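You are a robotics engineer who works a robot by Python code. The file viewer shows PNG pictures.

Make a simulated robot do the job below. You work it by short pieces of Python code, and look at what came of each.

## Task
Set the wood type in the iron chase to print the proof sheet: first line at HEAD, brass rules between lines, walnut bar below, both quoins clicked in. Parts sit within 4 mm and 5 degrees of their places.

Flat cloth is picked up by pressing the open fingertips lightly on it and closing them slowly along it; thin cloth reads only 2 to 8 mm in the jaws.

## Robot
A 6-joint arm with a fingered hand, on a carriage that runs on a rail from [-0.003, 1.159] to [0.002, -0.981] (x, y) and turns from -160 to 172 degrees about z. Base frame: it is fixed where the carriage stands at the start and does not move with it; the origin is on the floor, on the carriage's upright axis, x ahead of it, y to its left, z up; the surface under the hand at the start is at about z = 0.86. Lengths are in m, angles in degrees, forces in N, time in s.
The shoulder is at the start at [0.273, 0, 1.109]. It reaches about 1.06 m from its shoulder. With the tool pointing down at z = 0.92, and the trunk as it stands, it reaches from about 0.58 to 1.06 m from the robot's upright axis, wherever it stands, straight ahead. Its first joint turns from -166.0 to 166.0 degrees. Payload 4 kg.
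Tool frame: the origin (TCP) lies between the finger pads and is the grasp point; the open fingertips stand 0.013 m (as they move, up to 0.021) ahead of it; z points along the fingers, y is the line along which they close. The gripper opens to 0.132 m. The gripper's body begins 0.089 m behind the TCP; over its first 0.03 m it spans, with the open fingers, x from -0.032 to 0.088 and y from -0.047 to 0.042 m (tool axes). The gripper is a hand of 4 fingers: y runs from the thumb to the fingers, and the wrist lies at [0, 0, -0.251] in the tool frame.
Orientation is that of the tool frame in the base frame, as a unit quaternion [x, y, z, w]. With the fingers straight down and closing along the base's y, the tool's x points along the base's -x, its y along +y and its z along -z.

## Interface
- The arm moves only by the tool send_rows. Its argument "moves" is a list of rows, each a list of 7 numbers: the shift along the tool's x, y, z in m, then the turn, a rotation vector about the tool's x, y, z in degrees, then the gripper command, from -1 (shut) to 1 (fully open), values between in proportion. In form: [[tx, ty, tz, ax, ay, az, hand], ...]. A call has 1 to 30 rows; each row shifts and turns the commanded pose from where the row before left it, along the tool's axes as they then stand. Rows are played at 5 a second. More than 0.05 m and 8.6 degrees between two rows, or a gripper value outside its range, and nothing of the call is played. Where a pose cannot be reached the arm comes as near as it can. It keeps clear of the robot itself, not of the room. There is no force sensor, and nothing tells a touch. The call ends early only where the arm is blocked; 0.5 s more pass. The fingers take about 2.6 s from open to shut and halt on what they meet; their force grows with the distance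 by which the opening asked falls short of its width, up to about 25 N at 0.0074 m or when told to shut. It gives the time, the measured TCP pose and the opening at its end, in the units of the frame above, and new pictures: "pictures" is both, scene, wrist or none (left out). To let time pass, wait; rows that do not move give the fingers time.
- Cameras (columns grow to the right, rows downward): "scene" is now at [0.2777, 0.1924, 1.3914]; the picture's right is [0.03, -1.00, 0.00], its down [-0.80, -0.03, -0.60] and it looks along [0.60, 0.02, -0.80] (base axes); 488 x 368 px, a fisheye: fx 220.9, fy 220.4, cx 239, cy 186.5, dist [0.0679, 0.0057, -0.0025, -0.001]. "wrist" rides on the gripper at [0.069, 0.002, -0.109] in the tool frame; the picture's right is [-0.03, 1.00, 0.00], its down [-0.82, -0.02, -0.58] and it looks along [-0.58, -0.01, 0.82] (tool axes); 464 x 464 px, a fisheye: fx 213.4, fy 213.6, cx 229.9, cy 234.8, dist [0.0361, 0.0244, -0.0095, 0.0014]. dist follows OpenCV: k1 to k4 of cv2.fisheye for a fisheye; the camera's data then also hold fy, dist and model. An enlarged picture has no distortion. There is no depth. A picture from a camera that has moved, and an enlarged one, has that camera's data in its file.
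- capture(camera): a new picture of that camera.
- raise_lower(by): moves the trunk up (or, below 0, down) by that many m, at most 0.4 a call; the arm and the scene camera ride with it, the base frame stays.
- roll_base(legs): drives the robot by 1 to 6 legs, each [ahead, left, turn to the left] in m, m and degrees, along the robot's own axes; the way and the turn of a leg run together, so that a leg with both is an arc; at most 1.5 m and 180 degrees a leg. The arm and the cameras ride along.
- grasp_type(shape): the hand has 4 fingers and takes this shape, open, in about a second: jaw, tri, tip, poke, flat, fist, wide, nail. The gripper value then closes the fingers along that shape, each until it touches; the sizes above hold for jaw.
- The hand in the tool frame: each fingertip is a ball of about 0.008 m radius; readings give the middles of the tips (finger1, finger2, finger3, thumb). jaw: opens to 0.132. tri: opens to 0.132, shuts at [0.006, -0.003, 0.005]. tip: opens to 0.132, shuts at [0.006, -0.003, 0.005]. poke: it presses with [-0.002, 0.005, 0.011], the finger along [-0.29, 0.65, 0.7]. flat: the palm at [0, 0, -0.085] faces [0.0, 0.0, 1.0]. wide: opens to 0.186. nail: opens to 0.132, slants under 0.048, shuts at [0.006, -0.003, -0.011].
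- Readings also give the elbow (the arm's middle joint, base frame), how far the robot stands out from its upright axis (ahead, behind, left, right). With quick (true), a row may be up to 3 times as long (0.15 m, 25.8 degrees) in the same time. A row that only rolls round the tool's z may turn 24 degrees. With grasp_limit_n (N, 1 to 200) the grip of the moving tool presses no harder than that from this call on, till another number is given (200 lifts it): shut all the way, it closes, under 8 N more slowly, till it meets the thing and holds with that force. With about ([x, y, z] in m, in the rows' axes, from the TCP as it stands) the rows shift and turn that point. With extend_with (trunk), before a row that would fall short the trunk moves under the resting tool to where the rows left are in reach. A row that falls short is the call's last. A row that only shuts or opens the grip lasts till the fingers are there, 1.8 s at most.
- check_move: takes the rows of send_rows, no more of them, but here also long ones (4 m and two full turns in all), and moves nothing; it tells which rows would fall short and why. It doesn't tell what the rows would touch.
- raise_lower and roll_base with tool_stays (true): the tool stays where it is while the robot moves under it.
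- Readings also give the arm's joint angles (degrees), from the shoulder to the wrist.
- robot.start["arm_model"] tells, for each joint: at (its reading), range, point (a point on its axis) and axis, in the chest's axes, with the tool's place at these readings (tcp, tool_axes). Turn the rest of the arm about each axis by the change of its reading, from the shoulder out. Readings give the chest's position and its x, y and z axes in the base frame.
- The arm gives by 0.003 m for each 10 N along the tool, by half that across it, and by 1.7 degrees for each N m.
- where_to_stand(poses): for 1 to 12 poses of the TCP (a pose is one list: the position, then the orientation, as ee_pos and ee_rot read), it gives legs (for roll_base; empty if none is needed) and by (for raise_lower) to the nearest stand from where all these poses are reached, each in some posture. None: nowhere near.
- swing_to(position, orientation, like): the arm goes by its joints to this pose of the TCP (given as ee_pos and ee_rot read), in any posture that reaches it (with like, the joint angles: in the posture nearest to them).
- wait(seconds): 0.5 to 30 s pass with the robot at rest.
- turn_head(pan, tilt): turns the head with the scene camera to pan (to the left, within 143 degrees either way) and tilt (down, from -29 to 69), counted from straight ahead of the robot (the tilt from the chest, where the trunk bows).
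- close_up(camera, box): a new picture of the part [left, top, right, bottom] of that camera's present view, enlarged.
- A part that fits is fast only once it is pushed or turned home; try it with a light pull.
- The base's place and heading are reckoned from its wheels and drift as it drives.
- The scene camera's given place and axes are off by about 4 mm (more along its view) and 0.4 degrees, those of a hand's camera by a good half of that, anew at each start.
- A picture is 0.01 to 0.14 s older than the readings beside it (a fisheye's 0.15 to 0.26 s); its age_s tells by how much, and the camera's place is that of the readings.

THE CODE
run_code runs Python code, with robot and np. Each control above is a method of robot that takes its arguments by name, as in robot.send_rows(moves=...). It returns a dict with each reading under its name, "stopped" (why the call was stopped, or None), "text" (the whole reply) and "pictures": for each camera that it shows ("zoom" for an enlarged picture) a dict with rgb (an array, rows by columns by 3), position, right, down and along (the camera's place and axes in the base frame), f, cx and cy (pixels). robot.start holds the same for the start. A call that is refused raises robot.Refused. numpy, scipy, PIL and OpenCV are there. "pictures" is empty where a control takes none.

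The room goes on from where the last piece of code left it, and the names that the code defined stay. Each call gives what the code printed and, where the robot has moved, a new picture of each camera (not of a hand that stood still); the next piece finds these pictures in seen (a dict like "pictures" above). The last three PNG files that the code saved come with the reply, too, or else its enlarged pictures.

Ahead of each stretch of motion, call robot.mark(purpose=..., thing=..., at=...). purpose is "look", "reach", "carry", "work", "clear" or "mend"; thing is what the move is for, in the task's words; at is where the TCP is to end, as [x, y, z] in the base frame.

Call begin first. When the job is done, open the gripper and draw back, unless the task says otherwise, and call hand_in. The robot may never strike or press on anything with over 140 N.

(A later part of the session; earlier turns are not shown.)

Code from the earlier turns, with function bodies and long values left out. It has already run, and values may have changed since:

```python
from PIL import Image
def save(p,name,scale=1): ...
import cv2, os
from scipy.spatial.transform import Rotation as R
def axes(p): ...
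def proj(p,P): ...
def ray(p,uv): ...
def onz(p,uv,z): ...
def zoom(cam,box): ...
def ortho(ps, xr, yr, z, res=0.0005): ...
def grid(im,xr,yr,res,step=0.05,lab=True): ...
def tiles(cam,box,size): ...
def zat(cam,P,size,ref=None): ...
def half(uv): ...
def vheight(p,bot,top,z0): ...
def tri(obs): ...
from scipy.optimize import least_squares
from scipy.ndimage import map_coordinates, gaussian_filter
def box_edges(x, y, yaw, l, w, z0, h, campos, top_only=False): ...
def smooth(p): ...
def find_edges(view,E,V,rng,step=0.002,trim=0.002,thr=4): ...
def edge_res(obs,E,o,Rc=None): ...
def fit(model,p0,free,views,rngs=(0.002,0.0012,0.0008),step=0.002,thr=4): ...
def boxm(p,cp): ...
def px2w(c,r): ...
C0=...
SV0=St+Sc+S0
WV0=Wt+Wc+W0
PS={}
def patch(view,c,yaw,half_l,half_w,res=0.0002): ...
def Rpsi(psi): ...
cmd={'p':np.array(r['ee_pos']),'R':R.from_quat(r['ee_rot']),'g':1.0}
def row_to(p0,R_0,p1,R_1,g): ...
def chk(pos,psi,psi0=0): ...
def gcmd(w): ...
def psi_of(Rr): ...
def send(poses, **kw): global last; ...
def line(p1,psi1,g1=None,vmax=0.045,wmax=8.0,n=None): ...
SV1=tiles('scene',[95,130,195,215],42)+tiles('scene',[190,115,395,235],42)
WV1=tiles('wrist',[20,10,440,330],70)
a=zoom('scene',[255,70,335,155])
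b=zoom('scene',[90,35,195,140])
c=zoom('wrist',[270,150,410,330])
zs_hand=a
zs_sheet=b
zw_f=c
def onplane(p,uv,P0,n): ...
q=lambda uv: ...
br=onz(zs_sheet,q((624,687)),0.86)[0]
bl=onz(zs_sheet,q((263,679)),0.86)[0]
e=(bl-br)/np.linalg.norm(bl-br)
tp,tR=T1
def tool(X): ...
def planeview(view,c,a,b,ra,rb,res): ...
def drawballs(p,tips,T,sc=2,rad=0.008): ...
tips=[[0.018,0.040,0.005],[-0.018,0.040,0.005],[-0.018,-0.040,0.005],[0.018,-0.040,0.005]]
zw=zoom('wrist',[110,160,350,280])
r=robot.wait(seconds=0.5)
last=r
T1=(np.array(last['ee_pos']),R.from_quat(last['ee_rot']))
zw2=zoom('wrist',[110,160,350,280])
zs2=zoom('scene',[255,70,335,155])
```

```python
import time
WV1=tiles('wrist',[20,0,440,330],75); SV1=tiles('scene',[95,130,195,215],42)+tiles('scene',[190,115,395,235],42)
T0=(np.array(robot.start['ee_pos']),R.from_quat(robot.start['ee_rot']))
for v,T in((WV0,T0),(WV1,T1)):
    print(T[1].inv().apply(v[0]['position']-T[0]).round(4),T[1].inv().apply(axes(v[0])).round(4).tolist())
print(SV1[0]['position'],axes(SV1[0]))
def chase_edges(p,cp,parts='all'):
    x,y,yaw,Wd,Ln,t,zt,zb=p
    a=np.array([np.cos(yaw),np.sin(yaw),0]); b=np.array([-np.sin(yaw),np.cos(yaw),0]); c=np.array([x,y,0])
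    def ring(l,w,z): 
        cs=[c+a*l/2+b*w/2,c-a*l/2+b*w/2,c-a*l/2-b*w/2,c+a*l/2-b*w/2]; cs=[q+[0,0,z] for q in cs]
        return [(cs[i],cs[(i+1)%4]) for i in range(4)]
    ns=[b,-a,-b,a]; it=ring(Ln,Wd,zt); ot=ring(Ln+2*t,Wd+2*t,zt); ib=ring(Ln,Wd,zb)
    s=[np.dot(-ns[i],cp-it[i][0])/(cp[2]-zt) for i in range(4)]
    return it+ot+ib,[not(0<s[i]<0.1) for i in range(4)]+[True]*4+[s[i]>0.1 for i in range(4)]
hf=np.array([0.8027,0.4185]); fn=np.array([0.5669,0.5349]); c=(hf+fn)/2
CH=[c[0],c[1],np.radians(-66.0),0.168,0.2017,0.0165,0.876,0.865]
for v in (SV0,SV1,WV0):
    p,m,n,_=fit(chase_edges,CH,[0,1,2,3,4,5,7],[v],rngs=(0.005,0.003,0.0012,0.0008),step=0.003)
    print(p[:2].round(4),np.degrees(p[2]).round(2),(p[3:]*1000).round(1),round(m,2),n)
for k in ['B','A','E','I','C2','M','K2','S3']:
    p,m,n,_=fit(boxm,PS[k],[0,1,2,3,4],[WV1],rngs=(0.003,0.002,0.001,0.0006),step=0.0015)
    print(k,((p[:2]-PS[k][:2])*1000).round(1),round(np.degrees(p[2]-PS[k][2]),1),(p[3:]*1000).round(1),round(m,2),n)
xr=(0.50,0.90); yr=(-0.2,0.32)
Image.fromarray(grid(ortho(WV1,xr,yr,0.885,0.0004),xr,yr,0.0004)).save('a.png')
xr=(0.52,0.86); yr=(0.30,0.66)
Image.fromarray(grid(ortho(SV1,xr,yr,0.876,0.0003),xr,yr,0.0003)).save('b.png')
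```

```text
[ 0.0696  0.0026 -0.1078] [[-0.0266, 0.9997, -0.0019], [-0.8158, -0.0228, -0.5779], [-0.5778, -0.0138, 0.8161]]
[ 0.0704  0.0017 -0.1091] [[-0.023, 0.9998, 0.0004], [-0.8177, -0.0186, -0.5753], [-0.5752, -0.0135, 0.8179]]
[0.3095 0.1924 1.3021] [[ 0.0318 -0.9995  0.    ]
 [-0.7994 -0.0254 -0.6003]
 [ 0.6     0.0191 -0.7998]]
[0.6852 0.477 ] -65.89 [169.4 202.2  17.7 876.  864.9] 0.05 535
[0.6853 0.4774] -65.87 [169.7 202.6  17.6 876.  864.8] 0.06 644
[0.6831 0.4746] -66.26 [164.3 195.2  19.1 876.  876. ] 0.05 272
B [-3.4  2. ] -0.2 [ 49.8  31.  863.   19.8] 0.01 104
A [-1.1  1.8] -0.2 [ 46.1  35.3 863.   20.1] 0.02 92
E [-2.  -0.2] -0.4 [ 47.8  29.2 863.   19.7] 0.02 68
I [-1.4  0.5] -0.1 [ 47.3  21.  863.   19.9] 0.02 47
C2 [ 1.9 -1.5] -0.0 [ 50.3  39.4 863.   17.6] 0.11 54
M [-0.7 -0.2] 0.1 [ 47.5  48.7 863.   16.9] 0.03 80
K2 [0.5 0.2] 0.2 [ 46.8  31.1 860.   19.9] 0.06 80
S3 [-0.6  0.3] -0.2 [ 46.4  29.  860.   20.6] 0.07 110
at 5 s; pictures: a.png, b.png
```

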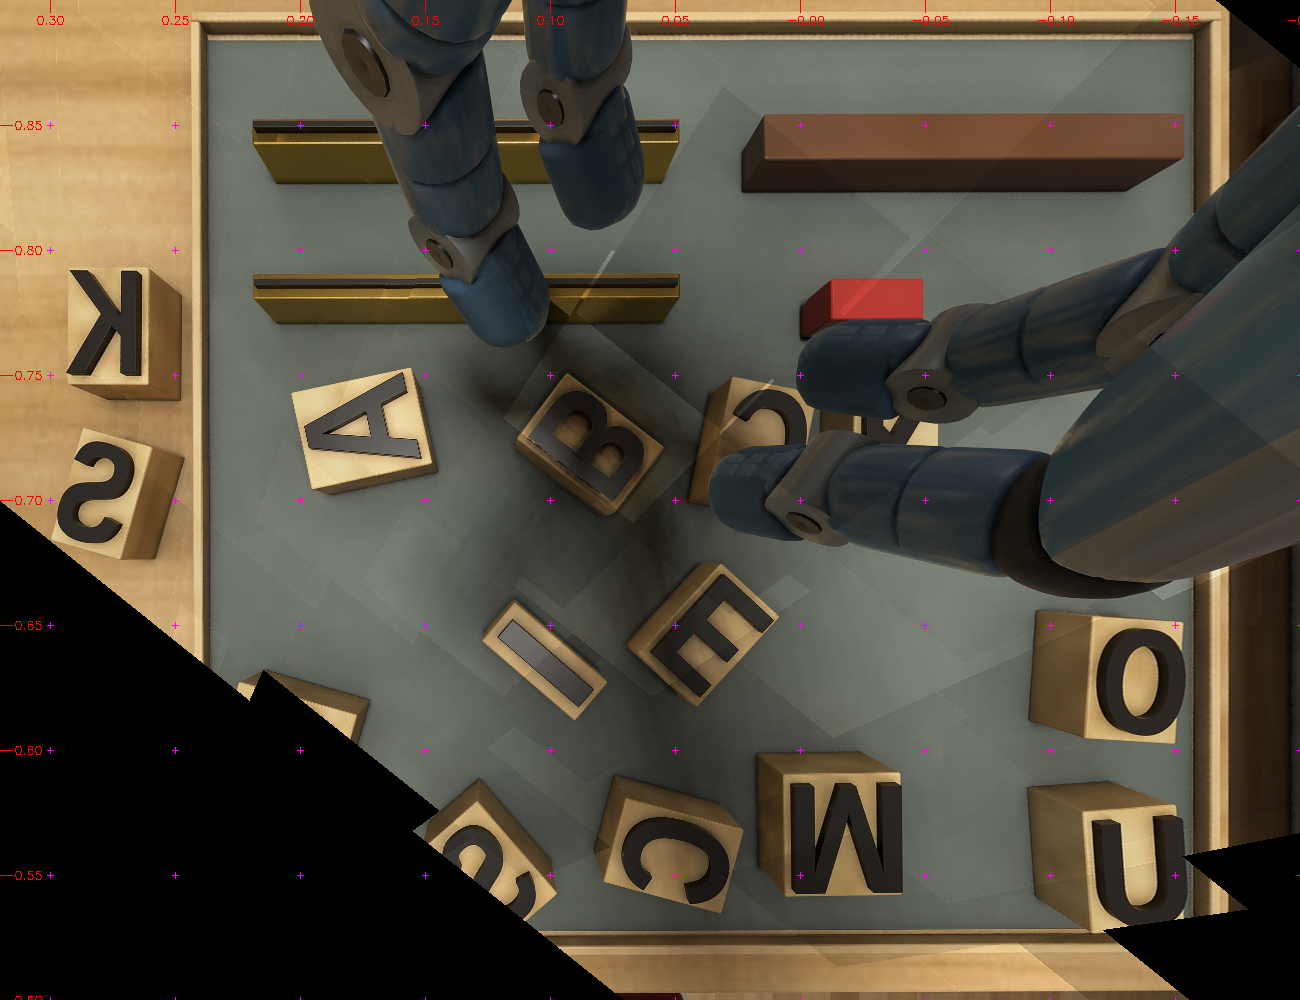

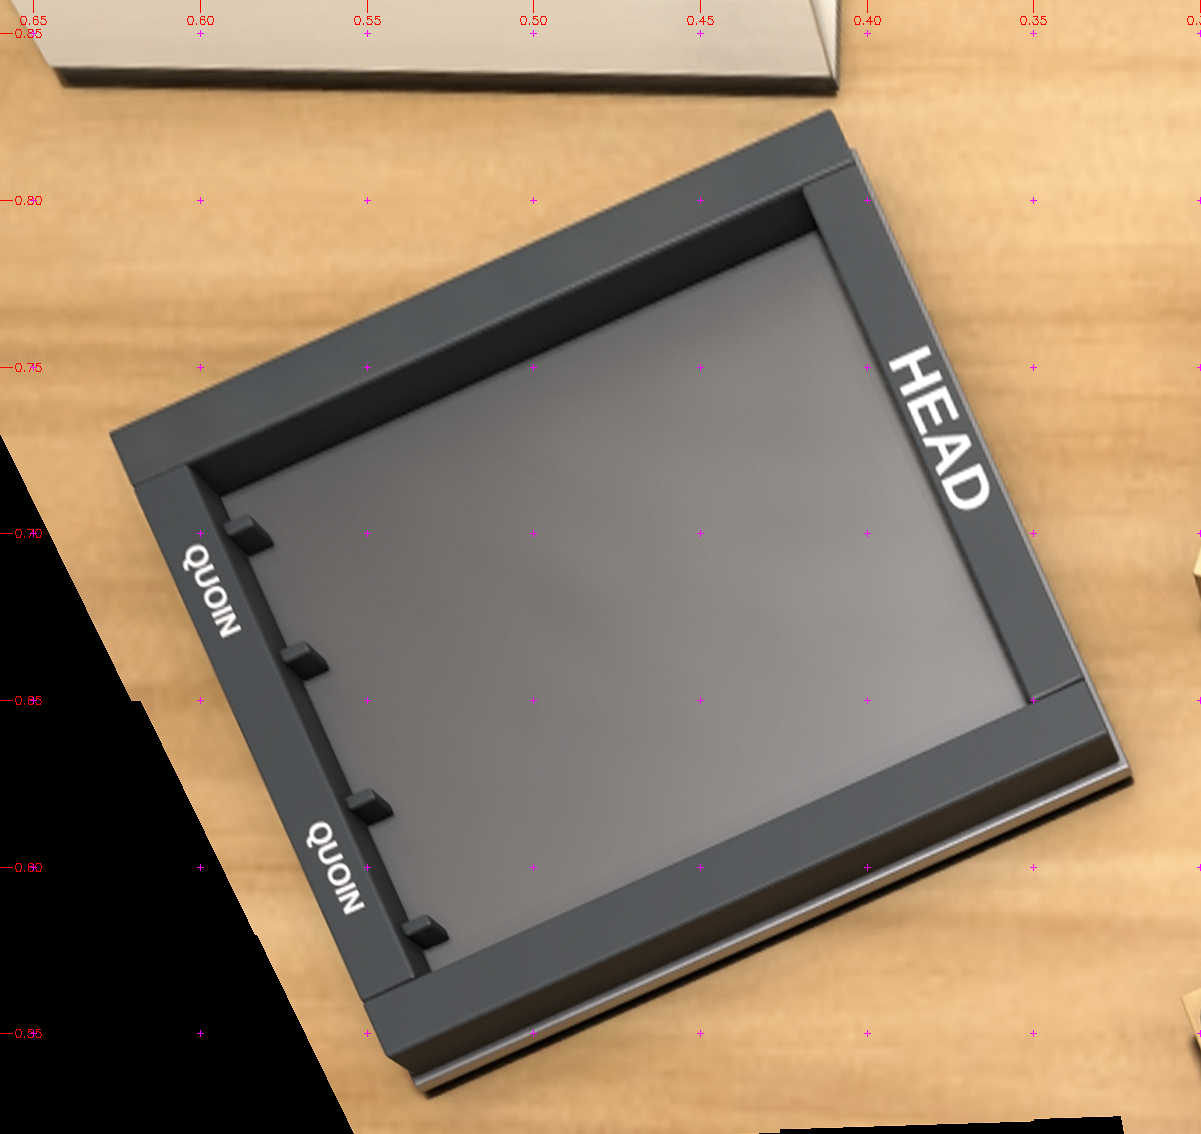

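```python
from scipy.ndimage import gaussian_filter1d
def smooth(p):
    if '_l' not in p: p['_l']=gaussian_filter(np.log(p['rgb'].astype(np.float32)+12),(0.6,0.6,0))
    return p['_l']
def find_edges(view,E,V,rng,step=0.002,trim=0.002,thr=0.03):
    obs=[]; Ps=[];meta=[]
    for ei,((A,B),v) in enumerate(zip(E,V)):
        if not v: continue
        L=np.linalg.norm(B-A); n=max(2,int((L-2*trim)/step))
        for t in np.linspace(trim/L,1-trim/L,n): Ps.append(A+t*(B-A)); meta.append((ei,t,(B-A)/L))
    if not Ps: return obs
    P=np.array(Ps); Dn=np.array([m[2] for m in meta]); n=len(P); best=np.full(n,-1e9); idx=np.full(n,-1)
    dist=np.linalg.norm(P-view[0]['position'],axis=1); front=(P-view[0]['position'])@view[0]['along']>0.01
    for k,p in enumerate(view):
        uv=proj(p,P); h,w=p['rgb'].shape[:2]; m=np.minimum(np.minimum(uv[:,0],w-1-uv[:,0]),np.minimum(uv[:,1],h-1-uv[:,1]))
        sc=np.where((m>8)&front,p['f']*np.minimum(1,m/(rng/dist*p['f']+10))+m*1e-3,-1e9); kk=sc>best; best[kk]=sc[kk]; idx[kk]=k
    for k in np.unique(idx):
        if k<0: continue
        p=view[k]; I=np.where(idx==k)[0]; uv=proj(p,P[I]); d=proj(p,P[I]+Dn[I]*1e-4)-uv; d/=np.linalg.norm(d,axis=1)[:,None]; nn=np.stack([-d[:,1],d[:,0]],1)
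        mpp=np.median(np.linalg.norm(onplane_d(p,uv+nn,dist[I])-P[I],axis=1)); r=max(2.0,rng/mpp); sg=max(0.8,0.0001/mpp); ds=0.5
        s=np.arange(-r-3*sg,r+3*sg+0.01,ds); im=smooth(p); prof=0; ol=max(1.5,0.0004/mpp)
        for o in np.linspace(-ol,ol,5):
            q=uv[:,None,:]+s[None,:,None]*nn[:,None,:]+o*d[:,None,:]
            prof=prof+np.stack([map_coordinates(im[...,c],[q[...,1],q[...,0]],order=1,mode='nearest') for c in range(3)],-1)/5
        g=np.linalg.norm(gaussian_filter1d(prof,sg/ds,axis=1,order=1),axis=2)*(sg/ds)*2.5
        pk=np.zeros_like(g,bool); pk[:,1:-1]=(g[:,1:-1]>=g[:,:-2])&(g[:,1:-1]>g[:,2:])&(g[:,1:-1]>thr)&(np.abs(s[1:-1])<=r)
        sc=np.where(pk,np.sqrt(g)*np.exp(-0.5*(s/(0.7*r))**2),-1); ii=sc.argmax(1)
        for j,i in enumerate(ii):
            if sc[j,i]<0: continue
            off=0.5*(g[j,i-1]-g[j,i+1])/(g[j,i-1]-2*g[j,i]+g[j,i+1]-1e-12)*ds
            obs.append((meta[I[j]][0],meta[I[j]][1],ray(p,uv[j]+(s[i]+off)*nn[j])[0]))
    return obs
def onplane_d(p,uv,dist): return p['position']+ray(p,uv)*dist[:,None]
def fit(model,p0,free,views,rngs=(0.002,0.0012,0.0008),step=0.002,thr=0.05):
    p=np.array(p0,float); free=list(free)
    for rg in rngs:
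        O=[find_edges(v,*model(p,v[0]['position']),rg,step,thr=thr) for v in views]
        def f(q):
            pp=p.copy(); pp[free]=q
            return np.concatenate([edge_res(o,model(pp,v[0]['position'])[0],v[0]['position']) for o,v in zip(O,views)]+[(q-p[free])*0.02])*1000
        s=least_squares(f,p[free],loss='cauchy',f_scale=max(0.15,rg*250),x_scale=0.001); p[free]=s.x
    r=f(s.x); return p,np.median(np.abs(r)),len(r),O
def corrected(view,dp,dr):
    # dp, dr in the camera's own axes
    A=axes(view[0]); pos=view[0]['position']+dp@A; A2=(A.T@R.from_rotvec(dr).as_matrix()).T
    out=[]
    for p in view:
        smooth(p); q=dict(p); q.update(position=pos,right=A2[0],down=A2[1],along=A2[2]); out.append(q)
    return out
letters=[k for k in C0 if k not in('R1','R2','BAR','Q1','Q2')]
Pm={'ztray':0.865,'ztab':0.860,'L':0.048,'H':0.0195,'RL':0.167,'RT':0.010,'RH':0.0195,'BL':0.167,'BT':0.018,'BH':0.017,'QL':0.036,'QT':0.016,'QH':0.017,
    'cx':0.6858,'cy':0.4773,'cyaw':np.radians(-65.9),'cW':0.1695,'cL':0.2024,'ct':0.0177,'czt':0.876,'czb':0.865}
for k in C0:
    Pm[k+'x'],Pm[k+'y'],Pm[k+'a']=PS[k][:3]
    if k in letters: Pm['w'+k[0]]=PS[k][4]*0.99
for cam in 'ws':
    for i in range(6): Pm[cam+str(i)]=0.0
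def objp(Pm,k):
    b=[Pm[k+'x'],Pm[k+'y'],Pm[k+'a']]
    if k in letters: return b+[Pm['L'],Pm['w'+k[0]],Pm['ztab'] if k in('S2','S3','K2') else Pm['ztray'],Pm['H']]
    t={'R':'R','B':'B','Q':'Q'}[k[0]]; return b+[Pm[t+'L'],Pm[t+'T'],Pm['ztray'],Pm[t+'H']]
def chp(Pm): return [Pm[k] for k in('cx','cy','cyaw','cW','cL','ct','czt','czb')]
def objE(Pm,k,cp): return chase_edges(chp(Pm),cp) if k=='CH' else boxm(objp(Pm,k),cp)
VIEWS=[]
def addview(name,cam,view,objs):
    VIEWS.append((name,cam,view,objs))
    for i in range(6): Pm[name+'_%d'%i]=0.0
allk=list(C0)
addview('S0','s',SV0,[k for k in allk if k not in('K2','S3')]+['CH'])
addview('S1','s',SV1,[k for k in allk if k not in('R1','R2','BAR','B','C1')]+['CH'])
addview('W0','w',WV0,['A','B','I','O1','S1','S2','S3','K2','R1','R2','O2','U','CH'])
addview('W1','w',WV1,['A','B','I','E','C2','M','O2','K2','S3','R1','R2','BAR'])
def vcorr(Pm,name,cam):
    c=np.array([Pm[cam+str(i)]+Pm[name+'_%d'%i] for i in range(6)]); return c[:3],c[3:]
def bundle(Pm,rngs,fixed=(),verbose=True):
    keys=[k for k in Pm if k not in fixed]
    for rg in rngs:
        OB=[]
        for name,cam,view,objs in VIEWS:
            v=corrected(view,*vcorr(Pm,name,cam)); A=axes(v[0])
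            for k in objs:
                o=find_edges(v,*objE(Pm,k,v[0]['position']),rg,0.004 if k in('CH','R1','R2','BAR') else 0.0025,thr=0.05)
                if o: OB.append((name,cam,k,np.array([q[0] for q in o]),np.array([q[1] for q in o]),np.array([q[2] for q in o])@A.T))
        base={name:(view[0]['position'],axes(view[0])) for name,cam,view,objs in VIEWS}
        x0=np.array([Pm[k] for k in keys]); fs=max(0.15,rg*200)
        def parts(x):
            Q=dict(Pm); Q.update(zip(keys,x)); cams={}
            for name,cam,view,objs in VIEWS:
                dp,dr=vcorr(Q,name,cam); o,A=base[name]; cams[name]=(o+dp@A,(A.T@R.from_rotvec(dr).as_matrix()).T)
            out=[]
            for name,cam,k,ei,t,Dc in OB:
                o,A=cams[name]; Ea=np.array(objE(Q,k,o)[0]); a=Ea[ei,0]; b=Ea[ei,1]; n=np.cross(a-o,b-o); n/=np.linalg.norm(n,axis=1)[:,None]
                out.append(np.sum(n*(Dc@A),1)*np.linalg.norm(a+t[:,None]*(b-a)-o,axis=1)*1000)
            pr=[]
            for cam,sp,sr in(('w',0.002,0.25),('s',0.004,0.4)):
                pr+=[Q[cam+str(i)]/(sp if i<3 else np.radians(sr)) for i in range(6)]
            for name,cam,view,objs in VIEWS: pr+=[Q[name+'_%d'%i]/(0.0003 if i<3 else np.radians(0.05)) for i in range(6)]
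            return out,np.array(pr)
        x=x0.copy()
        for it in range(3):
            o,pr=parts(x); r0=np.concatenate(o); w=1/np.sqrt(1+(r0/fs)**2)/0.6
            F=lambda x:(lambda o,pr:np.concatenate([np.concatenate(o)*w,pr,(x-x0)*20]))(*parts(x))
            f0=F(x)
            if it==0:
                J0=np.stack([(F(x+1e-6*np.eye(len(x))[i])-f0)/1e-6 for i in range(len(x))],1); J0[:len(w)]/=w[:,None]
            J=J0.copy(); J[:len(w)]*=w[:,None]
            x=x-np.linalg.lstsq(J,f0,rcond=None)[0]
        Pm.update(zip(keys,x))
    o,pr=parts(x); sd=dict(zip(keys,np.sqrt(np.diag(np.linalg.inv(J.T@J)))))
    if verbose:
        for name,*_ in VIEWS:
            rr=np.concatenate([q for q,ob in zip(o,OB) if ob[0]==name]); print(name,len(rr),'med',np.median(np.abs(rr)).round(3),'own',np.round([Pm[name+'_%d'%i]*1000 for i in range(6)],2))
        print({k:(round(Pm[k]*1000,2),round(sd.get(k,0)*1000,2)) for k in Pm if not('_' in k or k[:-1] in C0) or k in('BL','BT','BH')})
    return sd
t0=time.time(); sd=bundle(Pm,(0.004,0.003,0.002,0.0012,0.0008)); print(time.time()-t0)
def overlay(view,Pm,objs,xr,yr,z,res):
    im=ortho(view,xr,yr,z,res).copy(); o=view[0]['position']
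    for k in objs:
        E,V=objE(Pm,k,o)
        for (A,B),v in zip(E,V):
            if not v: continue
            pts=[]
            for X in(A,B):
                Y=o+(X-o)*(z-o[2])/(X[2]-o[2]); pts.append((int(round((yr[1]-Y[1])/res*16)),int(round((xr[1]-Y[0])/res*16))))
            cv2.line(im,pts[0],pts[1],(0,255,255),1,cv2.LINE_AA,4)
    return im
Image.fromarray(overlay(corrected(WV1,*vcorr(Pm,'W1','w')),Pm,allk,(0.50,0.90),(-0.2,0.32),0.885,0.0004)).save('a.png')
Image.fromarray(overlay(corrected(SV1,*vcorr(Pm,'S1','s')),Pm,allk+['CH'],(0.50,0.90),(-0.2,0.64),0.885,0.0006)).save('b.png')
```

```text
S0 2123 med 0.076 own [ 0.07 -0.23  0.03 -0.13  0.07 -0.08]
S1 1834 med 0.092 own [-0.06  0.21 -0.02  0.04 -0.12  0.12]
W0 1442 med 0.085 own [ 0.02 -0.    0.04  1.09 -0.35 -1.24]
W1 782 med 0.186 own [-0.03 -0.01 -0.04 -0.98  0.25  1.12]
{'ztray': (np.float64(868.37), np.float64(1.89)), 'ztab': (np.float64(862.42), np.float64(1.9)), 'L': (np.float64(47.86), np.float64(0.1)), 'H': (np.float64(19.52), np.float64(0.08)), 'RL': (np.float64(165.65), np.float64(0.39)), 'RT': (np.float64(7.9), np.float64(0.1)), 'RH': (np.float64(20.95), np.float64(0.11)), 'BL': (np.float64(165.9), np.float64(0.58)), 'BT': (np.float64(17.87), np.float64(0.16)), 'BH': (np.float64(16.96), np.float64(0.16)), 'QL': (np.float64(35.48), np.float64(0.22)), 'QT': (np.float64(15.73), np.float64(0.2)), 'QH': (np.float64(18.81), np.float64(0.19)), 'cx': (np.float64(682.77), np.float64(1.94)), 'cy': (np.float64(475.56), np.float64(1.67)), 'cyaw': (np.float64(-1153.21), np.float64(2.69)), 'cW': (np.float64(167.34), np.float64(0.42)), 'cL': (np.float64(200.97), np.float64(0.42)), 'ct': (np.float64(17.53), np.float64(0.07)), 'czt': (np.float64(879.69), np.float64(1.95)), 'czb': (np.float64(868.95), np.float64(1.96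)), 'wA': (np.float64(38.57), np.float64(0.18)), 'wB': (np.float64(29.45), np.float64(0.2)), 'wC': (np.float64(33.93), np.float64(0.15)), 'wK': (np.float64(32.73), np.float64(0.13)), 'wI': (np.float64(19.98), np.float64(0.13)), 'wE': (np.float64(29.61), np.float64(0.16)), 'wO': (np.float64(35.49), np.float64(0.13)), 'wS': (np.float64(29.21), np.float64(0.1)), 'wM': (np.float64(45.41), np.float64(0.19)), 'wU': (np.float64(36.69), np.float64(0.19)), 'w0': (np.float64(-0.8), np.float64(1.19)), 'w1': (np.float64(-0.37), np.float64(1.47)), 'w2': (np.float64(0.1), np.float64(1.64)), 'w3': (np.float64(2.56), np.float64(1.05)), 'w4': (np.float64(-2.41), np.float64(1.69)), 'w5': (np.float64(-3.04), np.float64(2.27)), 's0': (np.float64(1.31), np.float64(1.09)), 's1': (np.float64(-3.5), np.float64(1.44)), 's2': (np.float64(1.12), np.float64(1.6)), 's3': (np.float64(-5.7), np.float64(1.05)), 's4': (np.float64(-3.14), np.float64(1.74)), 's5': (np.float64(2.57), np.float64(2.24))}
23.1692373752594
at 5 s; pictures: a.png, b.png
```

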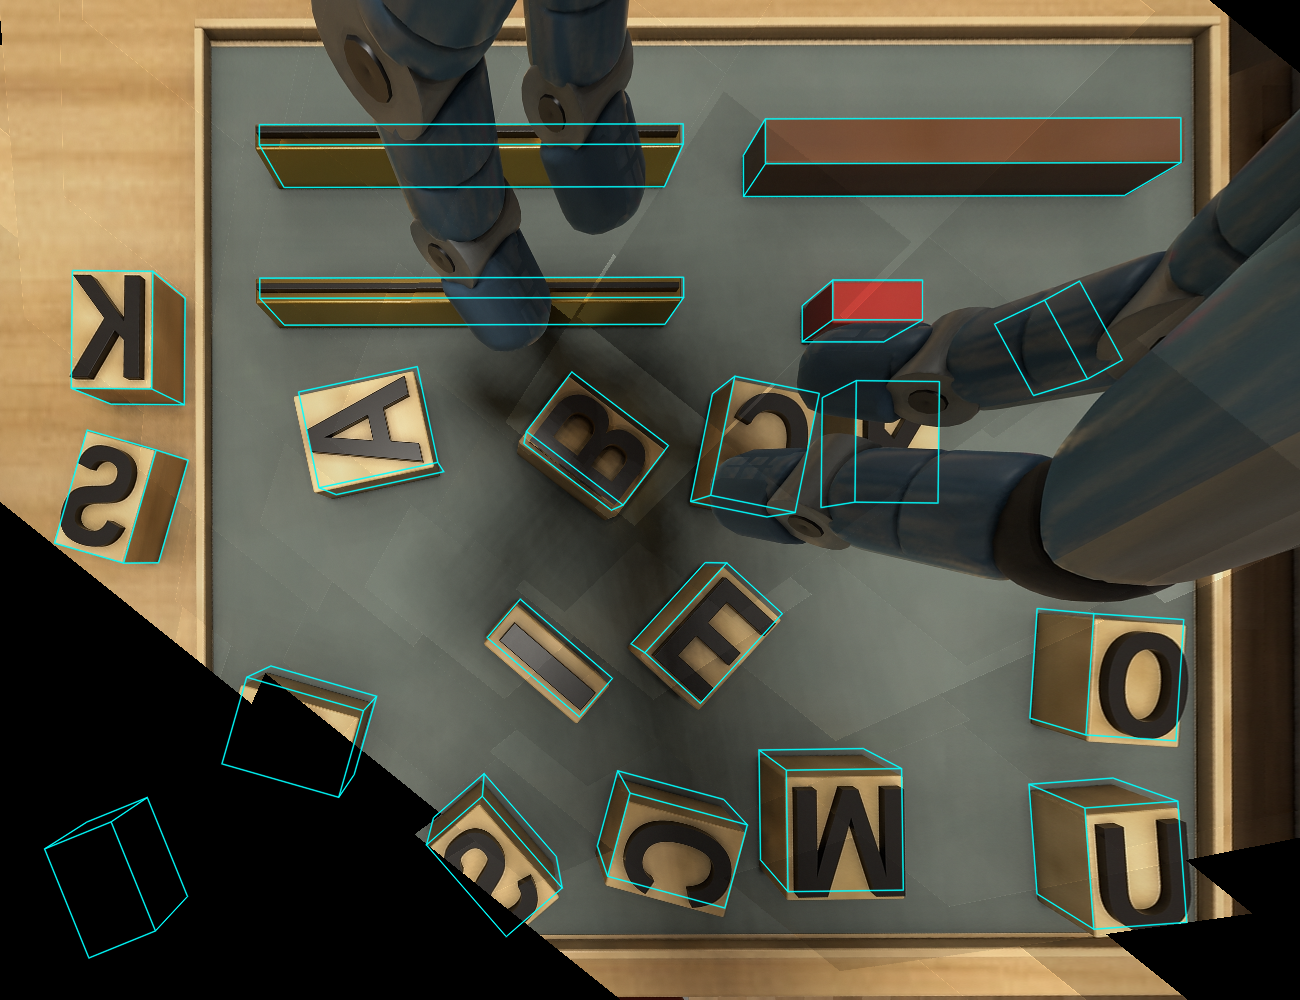

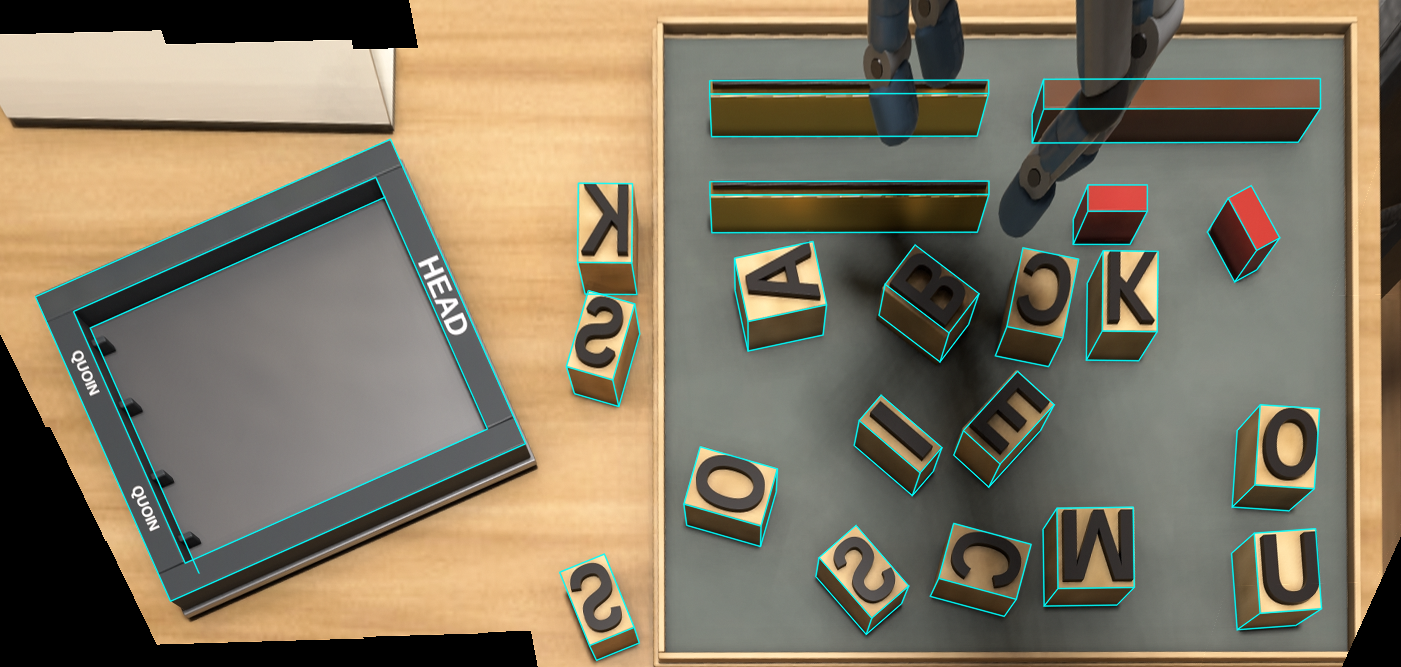

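```python
def find_edges(view,E,V,rng,step=0.002,trim=0.002,thr=0.05,kind=None):
    obs=[]; Ps=[];meta=[]
    if kind: ctr=np.mean([e[0] for e in E[:4]],0); ctr2=np.mean([e[0] for e in E[:8]],0)
    for ei,((A,B),v) in enumerate(zip(E,V)):
        if not v: continue
        L=np.linalg.norm(B-A); n=max(2,int((L-2*trim)/step))
        for t in np.linspace(trim/L,1-trim/L,n): Ps.append(A+t*(B-A)); meta.append((ei,t,(B-A)/L))
    if not Ps: return obs
    P=np.array(Ps); Dn=np.array([m[2] for m in meta]); EI=np.array([m[0] for m in meta]); n=len(P); best=np.full(n,-1e9); idx=np.full(n,-1)
    dist=np.linalg.norm(P-view[0]['position'],axis=1); front=(P-view[0]['position'])@view[0]['along']>0.01
    for k,p in enumerate(view):
        uv=proj(p,P); h,w=p['rgb'].shape[:2]; m=np.minimum(np.minimum(uv[:,0],w-1-uv[:,0]),np.minimum(uv[:,1],h-1-uv[:,1]))
        sc=np.where((m>8)&front,p['f']*np.minimum(1,m/(rng/dist*p['f']+10))+m*1e-3,-1e9); kk=sc>best; best[kk]=sc[kk]; idx[kk]=k
    for k in np.unique(idx):
        if k<0: continue
        p=view[k]; I=np.where(idx==k)[0]; uv=proj(p,P[I]); d=proj(p,P[I]+Dn[I]*1e-4)-uv; d/=np.linalg.norm(d,axis=1)[:,None]; nn=np.stack([-d[:,1],d[:,0]],1)
        if kind:
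            cc=np.where((EI[I]<4)[:,None],ctr,ctr2); inn=proj(p,P[I]+(cc-P[I])*0.05)-uv; nn*=np.where(np.sum(inn*nn,1)>0,-1,1)[:,None]   # nn points outward
        mpp=np.median(np.linalg.norm(onplane_d(p,uv+nn,dist[I])-P[I],axis=1)); r=max(2.0,rng/mpp); sg=max(0.8,0.0001/mpp); ds=0.5
        s=np.arange(-r-4*sg,r+4*sg+0.01,ds); im=smooth(p); prof=0; ol=max(1.5,0.0004/mpp)
        for o in np.linspace(-ol,ol,5):
            q=uv[:,None,:]+s[None,:,None]*nn[:,None,:]+o*d[:,None,:]
            prof=prof+np.stack([map_coordinates(im[...,c],[q[...,1],q[...,0]],order=1,mode='nearest') for c in range(3)],-1)/5
        prof=np.exp(prof); gs=gaussian_filter1d(prof,sg/ds,axis=1,order=1)
        g=np.linalg.norm(gs,axis=2)*(sg/ds)*2.5; rel=g/np.linalg.norm(gaussian_filter1d(prof,2*sg/ds,axis=1),axis=2)
        pk=np.zeros_like(g,bool); pk[:,1:-1]=(g[:,1:-1]>=g[:,:-2])&(g[:,1:-1]>g[:,2:])&(rel[:,1:-1]>thr)&(np.abs(s[1:-1])<=r)
        if kind:
            sh=int(round(3*sg/ds)); pin=np.roll(prof,sh,axis=1)-12; pout=np.roll(prof,-sh,axis=1)-12
            wood=lambda c:(c[...,0]>1.35*c[...,2])&(c[...,0]>1.05*c[...,1])
            if kind=='wood': pk&=wood(pin)
            if kind=='brass': pk&=pin[...,0]>1.35*pin[...,2]
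            if kind=='red': pk&=pin[...,0]>1.6*pin[...,1]
        sc=np.where(pk,np.sqrt(rel)*np.exp(-0.5*(s/(0.7*r))**2),-1); ii=sc.argmax(1)
        for j,i in enumerate(ii):
            if sc[j,i]<0: continue
            off=0.5*(g[j,i-1]-g[j,i+1])/(g[j,i-1]-2*g[j,i]+g[j,i+1]-1e-12)*ds
            obs.append((meta[I[j]][0],meta[I[j]][1],ray(p,uv[j]+(s[i]+off)*nn[j])[0]))
    return obs
def kind_of(k): return None if k=='CH' else 'wood' if (k in letters or k=='BAR') else 'brass' if k[0]=='R' else 'red'
import inspect
def bundle(Pm,rngs,fixed=(),verbose=True):
    keys=[k for k in Pm if k not in fixed]
    for rg in rngs:
        OB=[]
        for name,cam,view,objs in VIEWS:
            v=corrected(view,*vcorr(Pm,name,cam)); A=axes(v[0])
            for k in objs:
                o=find_edges(v,*objE(Pm,k,v[0]['position']),rg,0.004 if k in('CH','R1','R2','BAR') else 0.0025,thr=0.05,kind=kind_of(k))
                if o: OB.append((name,cam,k,np.array([q[0] for q in o]),np.array([q[1] for q in o]),np.array([q[2] for q in o])@A.T))
        base={name:(view[0]['position'],axes(view[0])) for name,cam,view,objs in VIEWS}
        x0=np.array([Pm[k] for k in keys]); fs=max(0.15,rg*200)
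        def parts(x):
            Q=dict(Pm); Q.update(zip(keys,x)); cams={}
            for name,cam,view,objs in VIEWS:
                dp,dr=vcorr(Q,name,cam); o,A=base[name]; cams[name]=(o+dp@A,(A.T@R.from_rotvec(dr).as_matrix()).T)
            out=[]
            for name,cam,k,ei,t,Dc in OB:
                o,A=cams[name]; Ea=np.array(objE(Q,k,o)[0]); a=Ea[ei,0]; b=Ea[ei,1]; n=np.cross(a-o,b-o); n/=np.linalg.norm(n,axis=1)[:,None]
                out.append(np.sum(n*(Dc@A),1)*np.linalg.norm(a+t[:,None]*(b-a)-o,axis=1)*1000)
            pr=[]
            for cam,sp,sr in(('w',0.002,0.25),('s',0.004,0.4)):
                pr+=[Q[cam+str(i)]/(sp if i<3 else np.radians(sr)) for i in range(6)]
            for name,cam,view,objs in VIEWS: pr+=[Q[name+'_%d'%i]/(0.0003 if i<3 else np.radians(0.05)) for i in range(6)]
            return out,np.array(pr)
        x=x0.copy()
        for it in range(6):
            o,pr=parts(x); r0=np.concatenate(o); w=1/np.sqrt(1+(r0/fs)**2)/0.6
            F=lambda x:(lambda o,pr:np.concatenate([np.concatenate(o)*w,pr,(x-x0)*20]))(*parts(x))
            f0=F(x)
            if it==0:
                J0=np.stack([(F(x+1e-6*np.eye(len(x))[i])-f0)/1e-6 for i in range(len(x))],1); J0[:len(w)]/=w[:,None]
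            J=J0.copy(); J[:len(w)]*=w[:,None]
            x=x-np.linalg.lstsq(J,f0,rcond=None)[0]
        Pm.update(zip(keys,x))
    o,pr=parts(x); sd=dict(zip(keys,np.sqrt(np.diag(np.linalg.inv(J.T@J)))))
    if verbose:
        for name,*_ in VIEWS:
            rr=np.concatenate([q for q,ob in zip(o,OB) if ob[0]==name]); print(name,len(rr),'med',np.median(np.abs(rr)).round(3),'own',np.round([Pm[name+'_%d'%i]*1000 for i in range(6)],2))
        print('; '.join('%s %.2f (%.2f)'%(k,Pm[k]*1000,sd.get(k,0)*1000) for k in Pm if not('_' in k or k[:-1] in C0) or k in('BL','BT','BH')))
    return sd
for k in list(Pm):
    if '_' in k or (k[0] in 'ws' and k[1:].isdigit()): Pm[k]=0.0
Pm.update(ztray=0.8685,ztab=0.8625,L=0.048,H=0.020,RL=0.1665,RT=0.010,RH=0.02,BL=0.1665,BT=0.018,BH=0.017,QL=0.036,QT=0.016,QH=0.018)
for k in C0:
    o=(WV0 if k in('S3','K2') else SV0)[0]['position']; zt=objp(Pm,k)[5]+objp(Pm,k)[6]; zo=PS[k][5]+PS[k][6]
    Pm[k+'x'],Pm[k+'y']=o[:2]+(PS[k][:2]-o[:2])*(o[2]-zt)/(o[2]-zo); Pm[k+'a']=PS[k][2]
    if k in letters: Pm['w'+k[0]]=PS[k][4]*0.989
Pm.update(cx=0.6828,cy=0.4755,czt=0.8795,czb=0.8685,cW=0.1683,cL=0.2011)
dims=('L','H','RL','RT','RH','BL','BT','BH','QL','QT','QH')+tuple(k for k in Pm if k[0]=='w' and k[1:].isalpha())
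sd=bundle(Pm,(0.003,0.0025,0.002,0.0015),fixed=dims,verbose=False); sd=bundle(Pm,(0.001,0.0008,0.0007))
Image.fromarray(overlay(corrected(WV1,*vcorr(Pm,'W1','w')),Pm,allk,(0.50,0.90),(-0.2,0.32),0.885,0.0004)).save('a.png')
```

```text
S0 1907 med 0.048 own [ 0.04  0.03  0.13 -0.05 -0.05  0.04]
S1 1678 med 0.053 own [-0.05 -0.04 -0.12  0.02  0.02  0.  ]
W0 1341 med 0.059 own [ 0.02 -0.09  0.    0.24  0.17 -1.35]
W1 1056 med 0.062 own [ 0.01  0.08 -0.01 -0.19 -0.3   1.26]
ztray 871.20 (1.89); ztab 862.23 (1.89); L 47.50 (0.10); H 19.75 (0.07); RL 165.17 (0.37); RT 9.63 (0.14); RH 19.61 (0.10); BL 165.04 (0.51); BT 17.52 (0.15); BH 17.25 (0.14); QL 35.38 (0.22); QT 15.70 (0.19); QH 19.28 (0.66); cx 683.99 (1.91); cy 477.39 (1.64); cyaw -1152.96 (2.67); cW 167.83 (0.39); cL 200.69 (0.40); ct 17.45 (0.06); czt 880.33 (1.93); czb 869.16 (1.94); wA 38.16 (0.14); wB 32.13 (0.16); wC 33.54 (0.14); wK 32.52 (0.11); wI 19.68 (0.12); wE 30.58 (0.13); wO 35.13 (0.12); wS 29.01 (0.09); wM 45.69 (0.16); wU 36.20 (0.22); w0 1.25 (1.15); w1 -0.27 (1.47); w2 -0.28 (1.64); w3 1.49 (0.90); w4 -3.13 (1.63); w5 -2.26 (2.24); s0 -1.76 (1.05); s1 -2.32 (1.44); s2 2.11 (1.60); s3 -1.74 (0.92); s4 -1.80 (1.72); s5 2.57 (2.21)
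at 5 s; pictures: a.png
```

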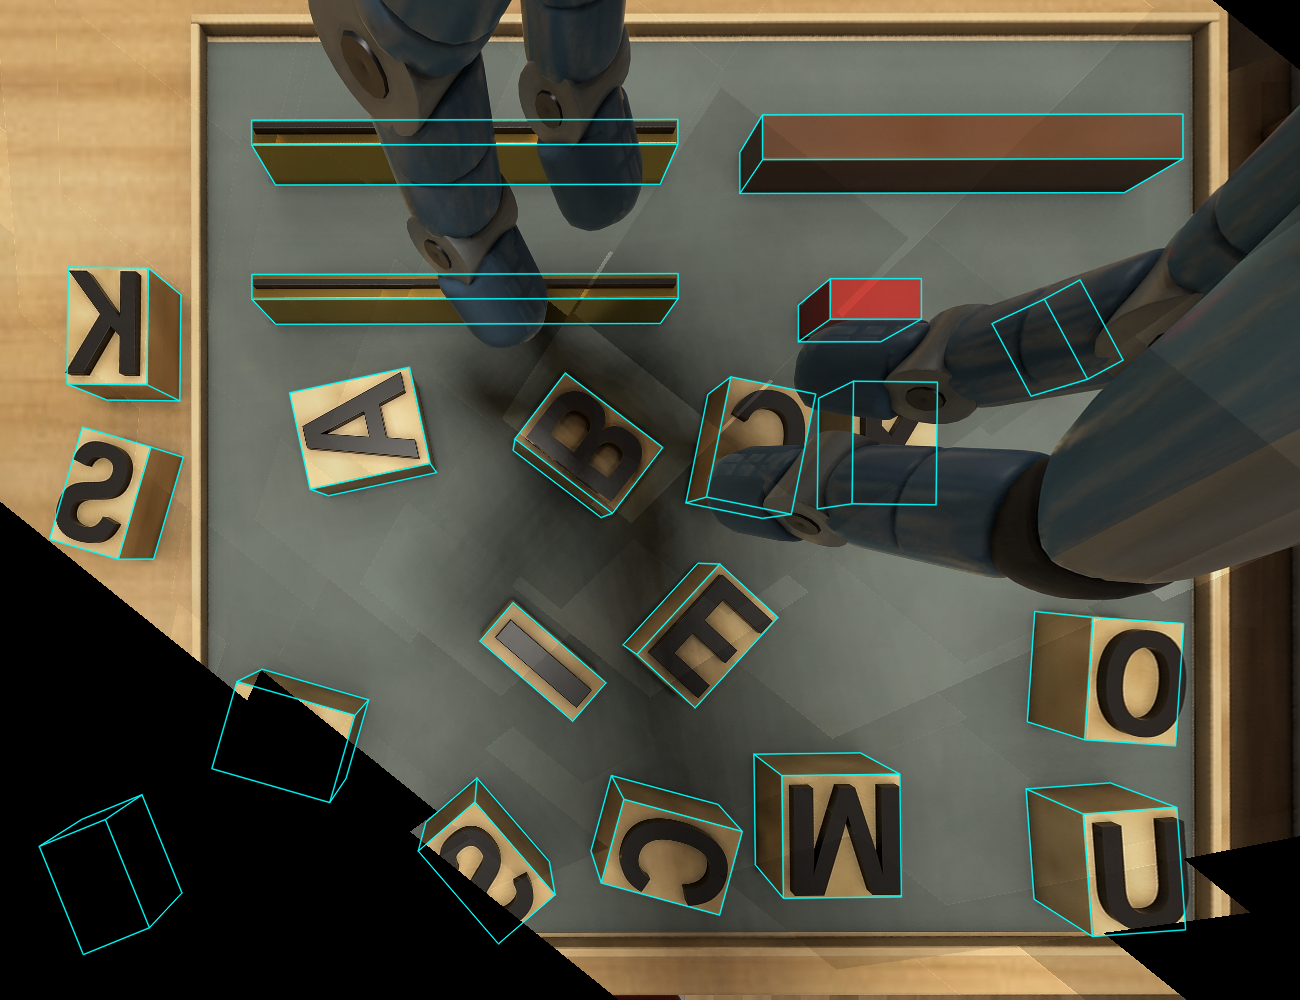

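```python
AM=robot.start['arm_model']; JI=[0,1,3,4,5,6]
at=np.array(AM['at']); jp=np.array(AM['point']); ja=np.array(AM['axis']); jr=np.array(AM['range'])[JI]
chest=np.array(last['chest position'])
def fk(q6):
    p=np.array(AM['tcp']); Rr=R.from_matrix(np.array(AM['tool_axes']).T)
    for j,qq in list(zip(JI,q6))[::-1]:
        Rj=R.from_rotvec(ja[j]/np.linalg.norm(ja[j])*np.radians(qq-at[j])); p=jp[j]+Rj.apply(p-jp[j]); Rr=Rj*Rr
    return p+chest,Rr
def ik(p,Rr,q0):
    def f(q):
        a,b=fk(q); return np.concatenate([(a-p)*1000,(b*Rr.inv()).as_rotvec()*200])
    s=least_squares(f,q0,method='lm'); return s.x,np.abs(s.fun).max()
qnow=np.array(last['joint angles'])[JI]; print(fk(qnow)[0],last['ee_pos'])
TILT=35.0
PIN=np.array([-0.018,0,0.005])
def Rh(psi,tilt=TILT): return Rpsi(psi)*R.from_euler('y',tilt,degrees=True)
print('x axis',Rh(0).apply([1,0,0]),'z axis',Rh(0).apply([0,0,1]))
def tcp_for(pin,psi,tilt=TILT): return np.array(pin)-Rh(psi,tilt).apply(PIN)
def solve(pin,psi,tilt=TILT):
    p=tcp_for(pin,psi,tilt); wr=p+Rh(psi,tilt).apply([0,0,-0.251])-chest; az=np.degrees(np.arctan2(wr[1],wr[0]))
    q=np.array([-az,15,110,0,55,az-90-psi])
    for t in np.linspace(0,tilt,6): q,e=ik(p-Rh(psi,tilt).apply([0,0,0.251])+Rh(psi,t).apply([0,0,0.251]),Rh(psi,t),q)
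    ok=np.all((q>=jr[:,0])&(q<=jr[:,1]))and e<0.1
    return q,ok
def chpt(u,v,z=0):
    # u: from the head's inner face toward the foot, v: from the centre line toward the far side
    a=np.array([np.cos(Pm['cyaw']),np.sin(Pm['cyaw']),0]); b=np.array([-a[1],a[0],0])
    return np.array([Pm['cx'],Pm['cy'],Pm['czb']+z])+a*(Pm['cL']/2-u)+b*v
for k in letters:
    up=np.degrees(Pm[k+'a']); s=k.ljust(3)
    for d in(90,-90):
        psi=(up+d+250)%360-250
        if psi>110: psi-=360
        q,ok=solve([Pm[k+'x'],Pm[k+'y'],0.887],psi); s+=' | %s psi %6.1f %s %s'%('far ' if d==90 else 'near',psi,q.round(0),ok)
    print(s)
for u in(0.05,0.165):
    for v in(-0.068,0.068):
        print(u,v,[solve(chpt(u,v,0.016),psi) [0].round(0) for psi in(24,-156)])
```

```text
[0.73184493 0.07627639 0.96421095] [0.7325, 0.0764, 0.9639]
x axis [-0.81915204  0.          0.57357644] z axis [-0.57357644  0.         -0.81915204]
A   | far  psi -167.9 [ -27.   12.  142. -133.   11.  236.] False | near psi   12.1 [-20.  37.  96.   5.  82. -84.] True
B   | far  psi  -37.3 [ -1.  30. 109.  22.  71. -65.] True | near psi -217.3 [-28.  14. 138. -72.  33. 219.] False
C1  | far  psi   78.6 [ -19.   25.  119.  -35.   60. -126.] True | near psi -101.4 [ 16.  19. 130.  51.  47. -45.] True
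K1  | far  psi  -90.7 [ 22.  23. 123.  40.  56. -50.] True | near psi   89.3 [ -13.   21.  126.  -45.   52. -132.] True
I   | far  psi -220.8 [-39.   9. 146. -66.  38. 228.] False | near psi  -40.8 [ -2.  22. 125.  26.  63. -65.] True
E   | far  psi -132.5 [ 13.   5. 152.  84.  30. -48.] False | near psi   47.5 [ -18.   23.  122.  -18.   67. -108.] True
O1  | far  psi -196.0 [-54.   9. 147. -73.  34. 226.] False | near psi  -16.0 [-21.  24. 120.  22.  66. -67.] True
S1  | far  psi -229.2 [-54.   7. 149. -51.  46. 237.] False | near psi  -49.2 [ -4.  13. 140.  34.  55. -64.] True
C2  | far  psi -195.2 [-34.  -7. 167. -98.  26. 233.] False | near psi  -15.2 [ -3.  17. 133.  11.  64. -80.] True
M   | far  psi  -89.3 [ 28.   9. 146.  40.  51. -62.] True | near psi   90.7 [ -25.    8.  148.  -44.   49. -120.] False
O2  | far  psi   86.1 [  -1.   12.  141.  -54.   45. -129.] True | near psi  -93.9 [ 39.  19. 129.  33.  58. -60.] True
U   | far  psi   94.1 [  -2.    3.  155.  -64.   40. -126.] False | near psi  -85.9 [ 45.  15. 136.  26.  59. -68.] True
S2  | far  psi  -67.9 [-29.  12. 141.  62.  40. -47.] True | near psi -247.9 [-65.  23. 122. -28.  63. 242.] False
S3  | far  psi   73.8 [ -43.   38.   94.  -17.   80. -113.] True | near psi -106.2 [-23.  18. 132.  77.  27. -30.] True
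K2  | far  psi   89.4 [ -41.   41.   88.  -26.   77. -126.] True | near psi  -90.6 [-18.  27. 116.  57.  41. -27.] True
0.05 -0.068 [array([-45.,  44.,  83.,  12.,  87., -73.]), array([-58.,  20., 129., -86.,  19., 205.])]
0.05 0.068 [array([-41.,  66.,  39.,  10., 109., -72.]), array([-50.,  31., 108., -59.,  17., 170.])]
0.165 -0.068 [array([-54.,  50.,  70.,  17.,  91., -65.]), array([-69.,  27., 116., -67.,  26., 194.])]
0.165 0.068 [array([-49.,  78.,  11.,  17., 119., -60.]), array([-60.,  37.,  96., -50.,  26., 168.])]
at 5 s; pictures: none, as the robot has not moved
```

```python
def pinv(tilt): return np.array([-0.018 if tilt>=0 else 0.018,0,0.005])
def tcp_for(pin,psi,tilt): return np.array(pin)-Rh(psi,tilt).apply(pinv(tilt))
def solve(pin,psi,tilt):
    p=tcp_for(pin,psi,tilt); w=p+Rh(psi,tilt).apply([0,0,-0.251]); wr=w-chest; az=np.degrees(np.arctan2(wr[1],wr[0]))
    q=np.array([-az,15,110,0,55,az-90-psi])
    for t in np.linspace(0,tilt,4): q,e=ik(w+Rh(psi,t).apply([0,0,0.251]),Rh(psi,t),q)
    ok=np.all((q>=jr[:,0]+1)&(q<=jr[:,1]-1))and e<0.1
    return q,ok
LINES=[['B','O','O','K','S'],['M','U','S','I','C'],['C','A','K','E','S']]
slots=[]
for li,L in enumerate(LINES):
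    ws=np.array([Pm['w'+c]+0.00025 for c in L]); v=-ws.sum()/2+np.cumsum(ws)-ws/2
    for c,vv in zip(L,v): slots.append((li,c,li*0.0577+0.027+0.024,vv))
TT=25
for li,c,u,v in slots:
    s='%d %s'%(li,c)
    for nm,psi,t in(('a',24,TT),('b',24,-TT),('c',-156,-TT),('d',-156,TT)):
        q,ok=solve(chpt(u,v,0.016),psi,t); s+=' |%s %s %s'%(nm,q[2:].round(0),'ok' if ok else 'NO')
    print(s)
for k in letters:
    up=np.degrees(Pm[k+'a']); s=k.ljust(3)
    for nm,d,t in(('a',90,TT),('b',90,-TT),('c',-90,-TT),('d',-90,TT)):
        psi=(up+d+255)%360-255
        q,ok=solve([Pm[k+'x'],Pm[k+'y'],0.887],psi,t)
        if q[5]>172: psi+=360; q,ok=solve([Pm[k+'x'],Pm[k+'y'],0.887],psi,t)
        s+=' |%s %4.0f %s %s'%(nm,psi,q[2:].round(0),'ok' if ok else 'NO')
    print(s)
```

```text
0 B |a [ 90.  10.  75. -72.] ok |b [122. -40.  20. -22.] ok |c [ 90.  10.  75. 108.] ok |d [122. -40.  20. 158.] ok
0 O |a [ 83.   9.  79. -72.] ok |b [117. -36.  21. -29.] ok |c [ 83.   9.  79. 108.] ok |d [117. -36.  21. 151.] ok
0 O |a [ 75.   8.  83. -73.] ok |b [111. -31.  22. -36.] ok |c [ 75.   8.  83. 107.] ok |d [111. -31.  22. 144.] ok
0 K |a [ 65.   8.  87. -73.] ok |b [106. -27.  24. -42.] ok |c [ 65.   8.  87. 107.] ok |d [106. -27.  24. 138.] ok
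0 S |a [ 55.   8.  93. -73.] ok |b [100. -24.  26. -46.] ok |c [ 55.   8.  93. 107.] ok |d [100. -24.  26. 134.] ok
1 M |a [ 83.  11.  78. -68.] ok |b [115. -38.  24. -20.] ok |c [ 83.  11.  78. 112.] ok |d [115. -38.  24. 160.] ok
1 U |a [ 74.  10.  82. -68.] ok |b [109. -34.  25. -28.] ok |c [ 74.  10.  82. 112.] ok |d [109. -34.  25. 152.] ok
1 S |a [ 65.  10.  87. -68.] ok |b [104. -30.  27. -33.] ok |c [ 65.  10.  87. 112.] ok |d [104. -30.  27. 147.] ok
1 I |a [ 58.  10.  91. -69.] ok |b [100. -28.  28. -37.] ok |c [ 58.  10.  91. 111.] ok |d [100. -28.  28. 143.] ok
1 C |a [ 48.   9.  96. -68.] ok |b [ 95. -25.  29. -41.] ok |c [ 48.   9.  96. 112.] ok |d [ 95. -25.  29. 139.] ok
2 C |a [ 78.  13.  80. -63.] ok |b [110. -37.  28. -17.] ok |c [ 78.  13.  80. 117.] ok |d [110. -37.  28. 163.] ok
2 A |a [ 69.  12.  84. -64.] ok |b [104. -33.  29. -23.] ok |c [ 69.  12.  84. 116.] ok |d [104. -33.  29. 157.] ok
2 K |a [ 59.  12.  89. -64.] ok |b [ 99. -30.  31. -29.] ok |c [ 59.  12.  89. 116.] ok |d [ 99. -30.  31. 151.] ok
2 E |a [ 48.  11.  95. -64.] ok |b [ 93. -27.  32. -33.] ok |c [ 48.  11.  95. 116.] ok |d [ 93. -27.  32. 147.] ok
2 S |a [ 33.  11. 103. -63.] ok |b [ 88. -25.  34. -38.] ok |c [ 33.  11. 103. 117.] ok |d [ 88. -25.  34. 142.] ok
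A   |a -168 [135. -35.   9. 137.] ok |b -168 [104.   4.  70.  97.] ok |c   12 [135. -35.   9. -43.] ok |d   12 [104.   4.  70. -83.] ok
B   |a  -37 [114.  18.  61. -61.] ok |b  -37 [134. -50.  28.  14.] ok |c -217 [114.  18.  61. 119.] ok |d  143 [ 134.  -50.   28. -166.] ok
C1  |a   79 [ 122.  -29.   52. -134.] ok |b   79 [ 129.   40.   41. -211.] NO |c -101 [122. -29.  52.  46.] ok |d -101 [129.  40.  41. -31.] ok
K1  |a  -91 [124.  33.  49. -41.] ok |b  -91 [126. -36.  46.  36.] ok |c   89 [ 124.   33.   49. -221.] NO |d   89 [ 126.  -36.   46. -144.] ok
I   |a  139 [ 144.  -51.   32. -153.] ok |b -221 [129.  22.  54. 121.] ok |c  -41 [144. -51.  32.  27.] ok |d  -41 [129.  22.  54. -59.] ok
E   |a -132 [148.  59.  23. -17.] NO |b -132 [127. -16.  58.  68.] ok |c   48 [ 148.   59.   23. -197.] NO |d   48 [ 127.  -16.   58. -112.] ok
O1  |a  164 [ 143.  -54.   28. -159.] ok |b -196 [125.  19.  57. 117.] ok |c  -16 [143. -54.  28.  21.] ok |d  -16 [125.  19.  57. -63.] ok
S1  |a  131 [ 149.  -43.   38. -139.] NO |b -229 [143.  30.  47. 125.] ok |c  -49 [149. -43.  38.  41.] NO |d  -49 [143.  30.  47. -55.] ok
C2  |a  165 [ 161.  -67.   17. -167.] NO |b -195 [138.  10.  55. 102.] ok |c  -15 [161. -67.  17.  13.] NO |d  -15 [138.  10.  55. -78.] ok
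M   |a  -89 [147.  35.  44. -51.] NO |b  -89 [149. -38.  42.  48.] NO |c   91 [ 147.   35.   44. -231.] NO |d   91 [ 149.  -38.   42. -132.] NO
O2  |a   86 [ 140.  -44.   38. -145.] ok |b   86 [ 132.   28.   50. -232.] NO |c  -94 [140. -44.  38.  35.] ok |d  -94 [132.  28.  50. -52.] ok
U   |a   94 [ 153.  -51.   32. -147.] NO |b   94 [ 140.   23.   51. -242.] NO |c  -86 [153. -51.  32.  33.] NO |d  -86 [140.  23.  51. -62.] ok
S2  |a  -68 [139.  48.  34. -27.] ok |b  -68 [126. -24.  54.  56.] ok |c -248 [139.  48.  34. 153.] ok |d  112 [ 126.  -24.   54. -124.] ok
S3  |a   74 [ 101.  -14.   69. -115.] ok |b   74 [ 126.   47.   25. -177.] NO |c -106 [101. -14.  69.  65.] ok |d -106 [126.  47.  25.   3.] ok
K2  |a   89 [  94.  -21.   68. -130.] ok |b   89 [ 112.   39.   38. -188.] NO |c  -91 [ 94. -21.  68.  50.] ok |d  -91 [112.  39.  38.  -8.] ok
at 5 s; pictures: none, as the robot has not moved
```

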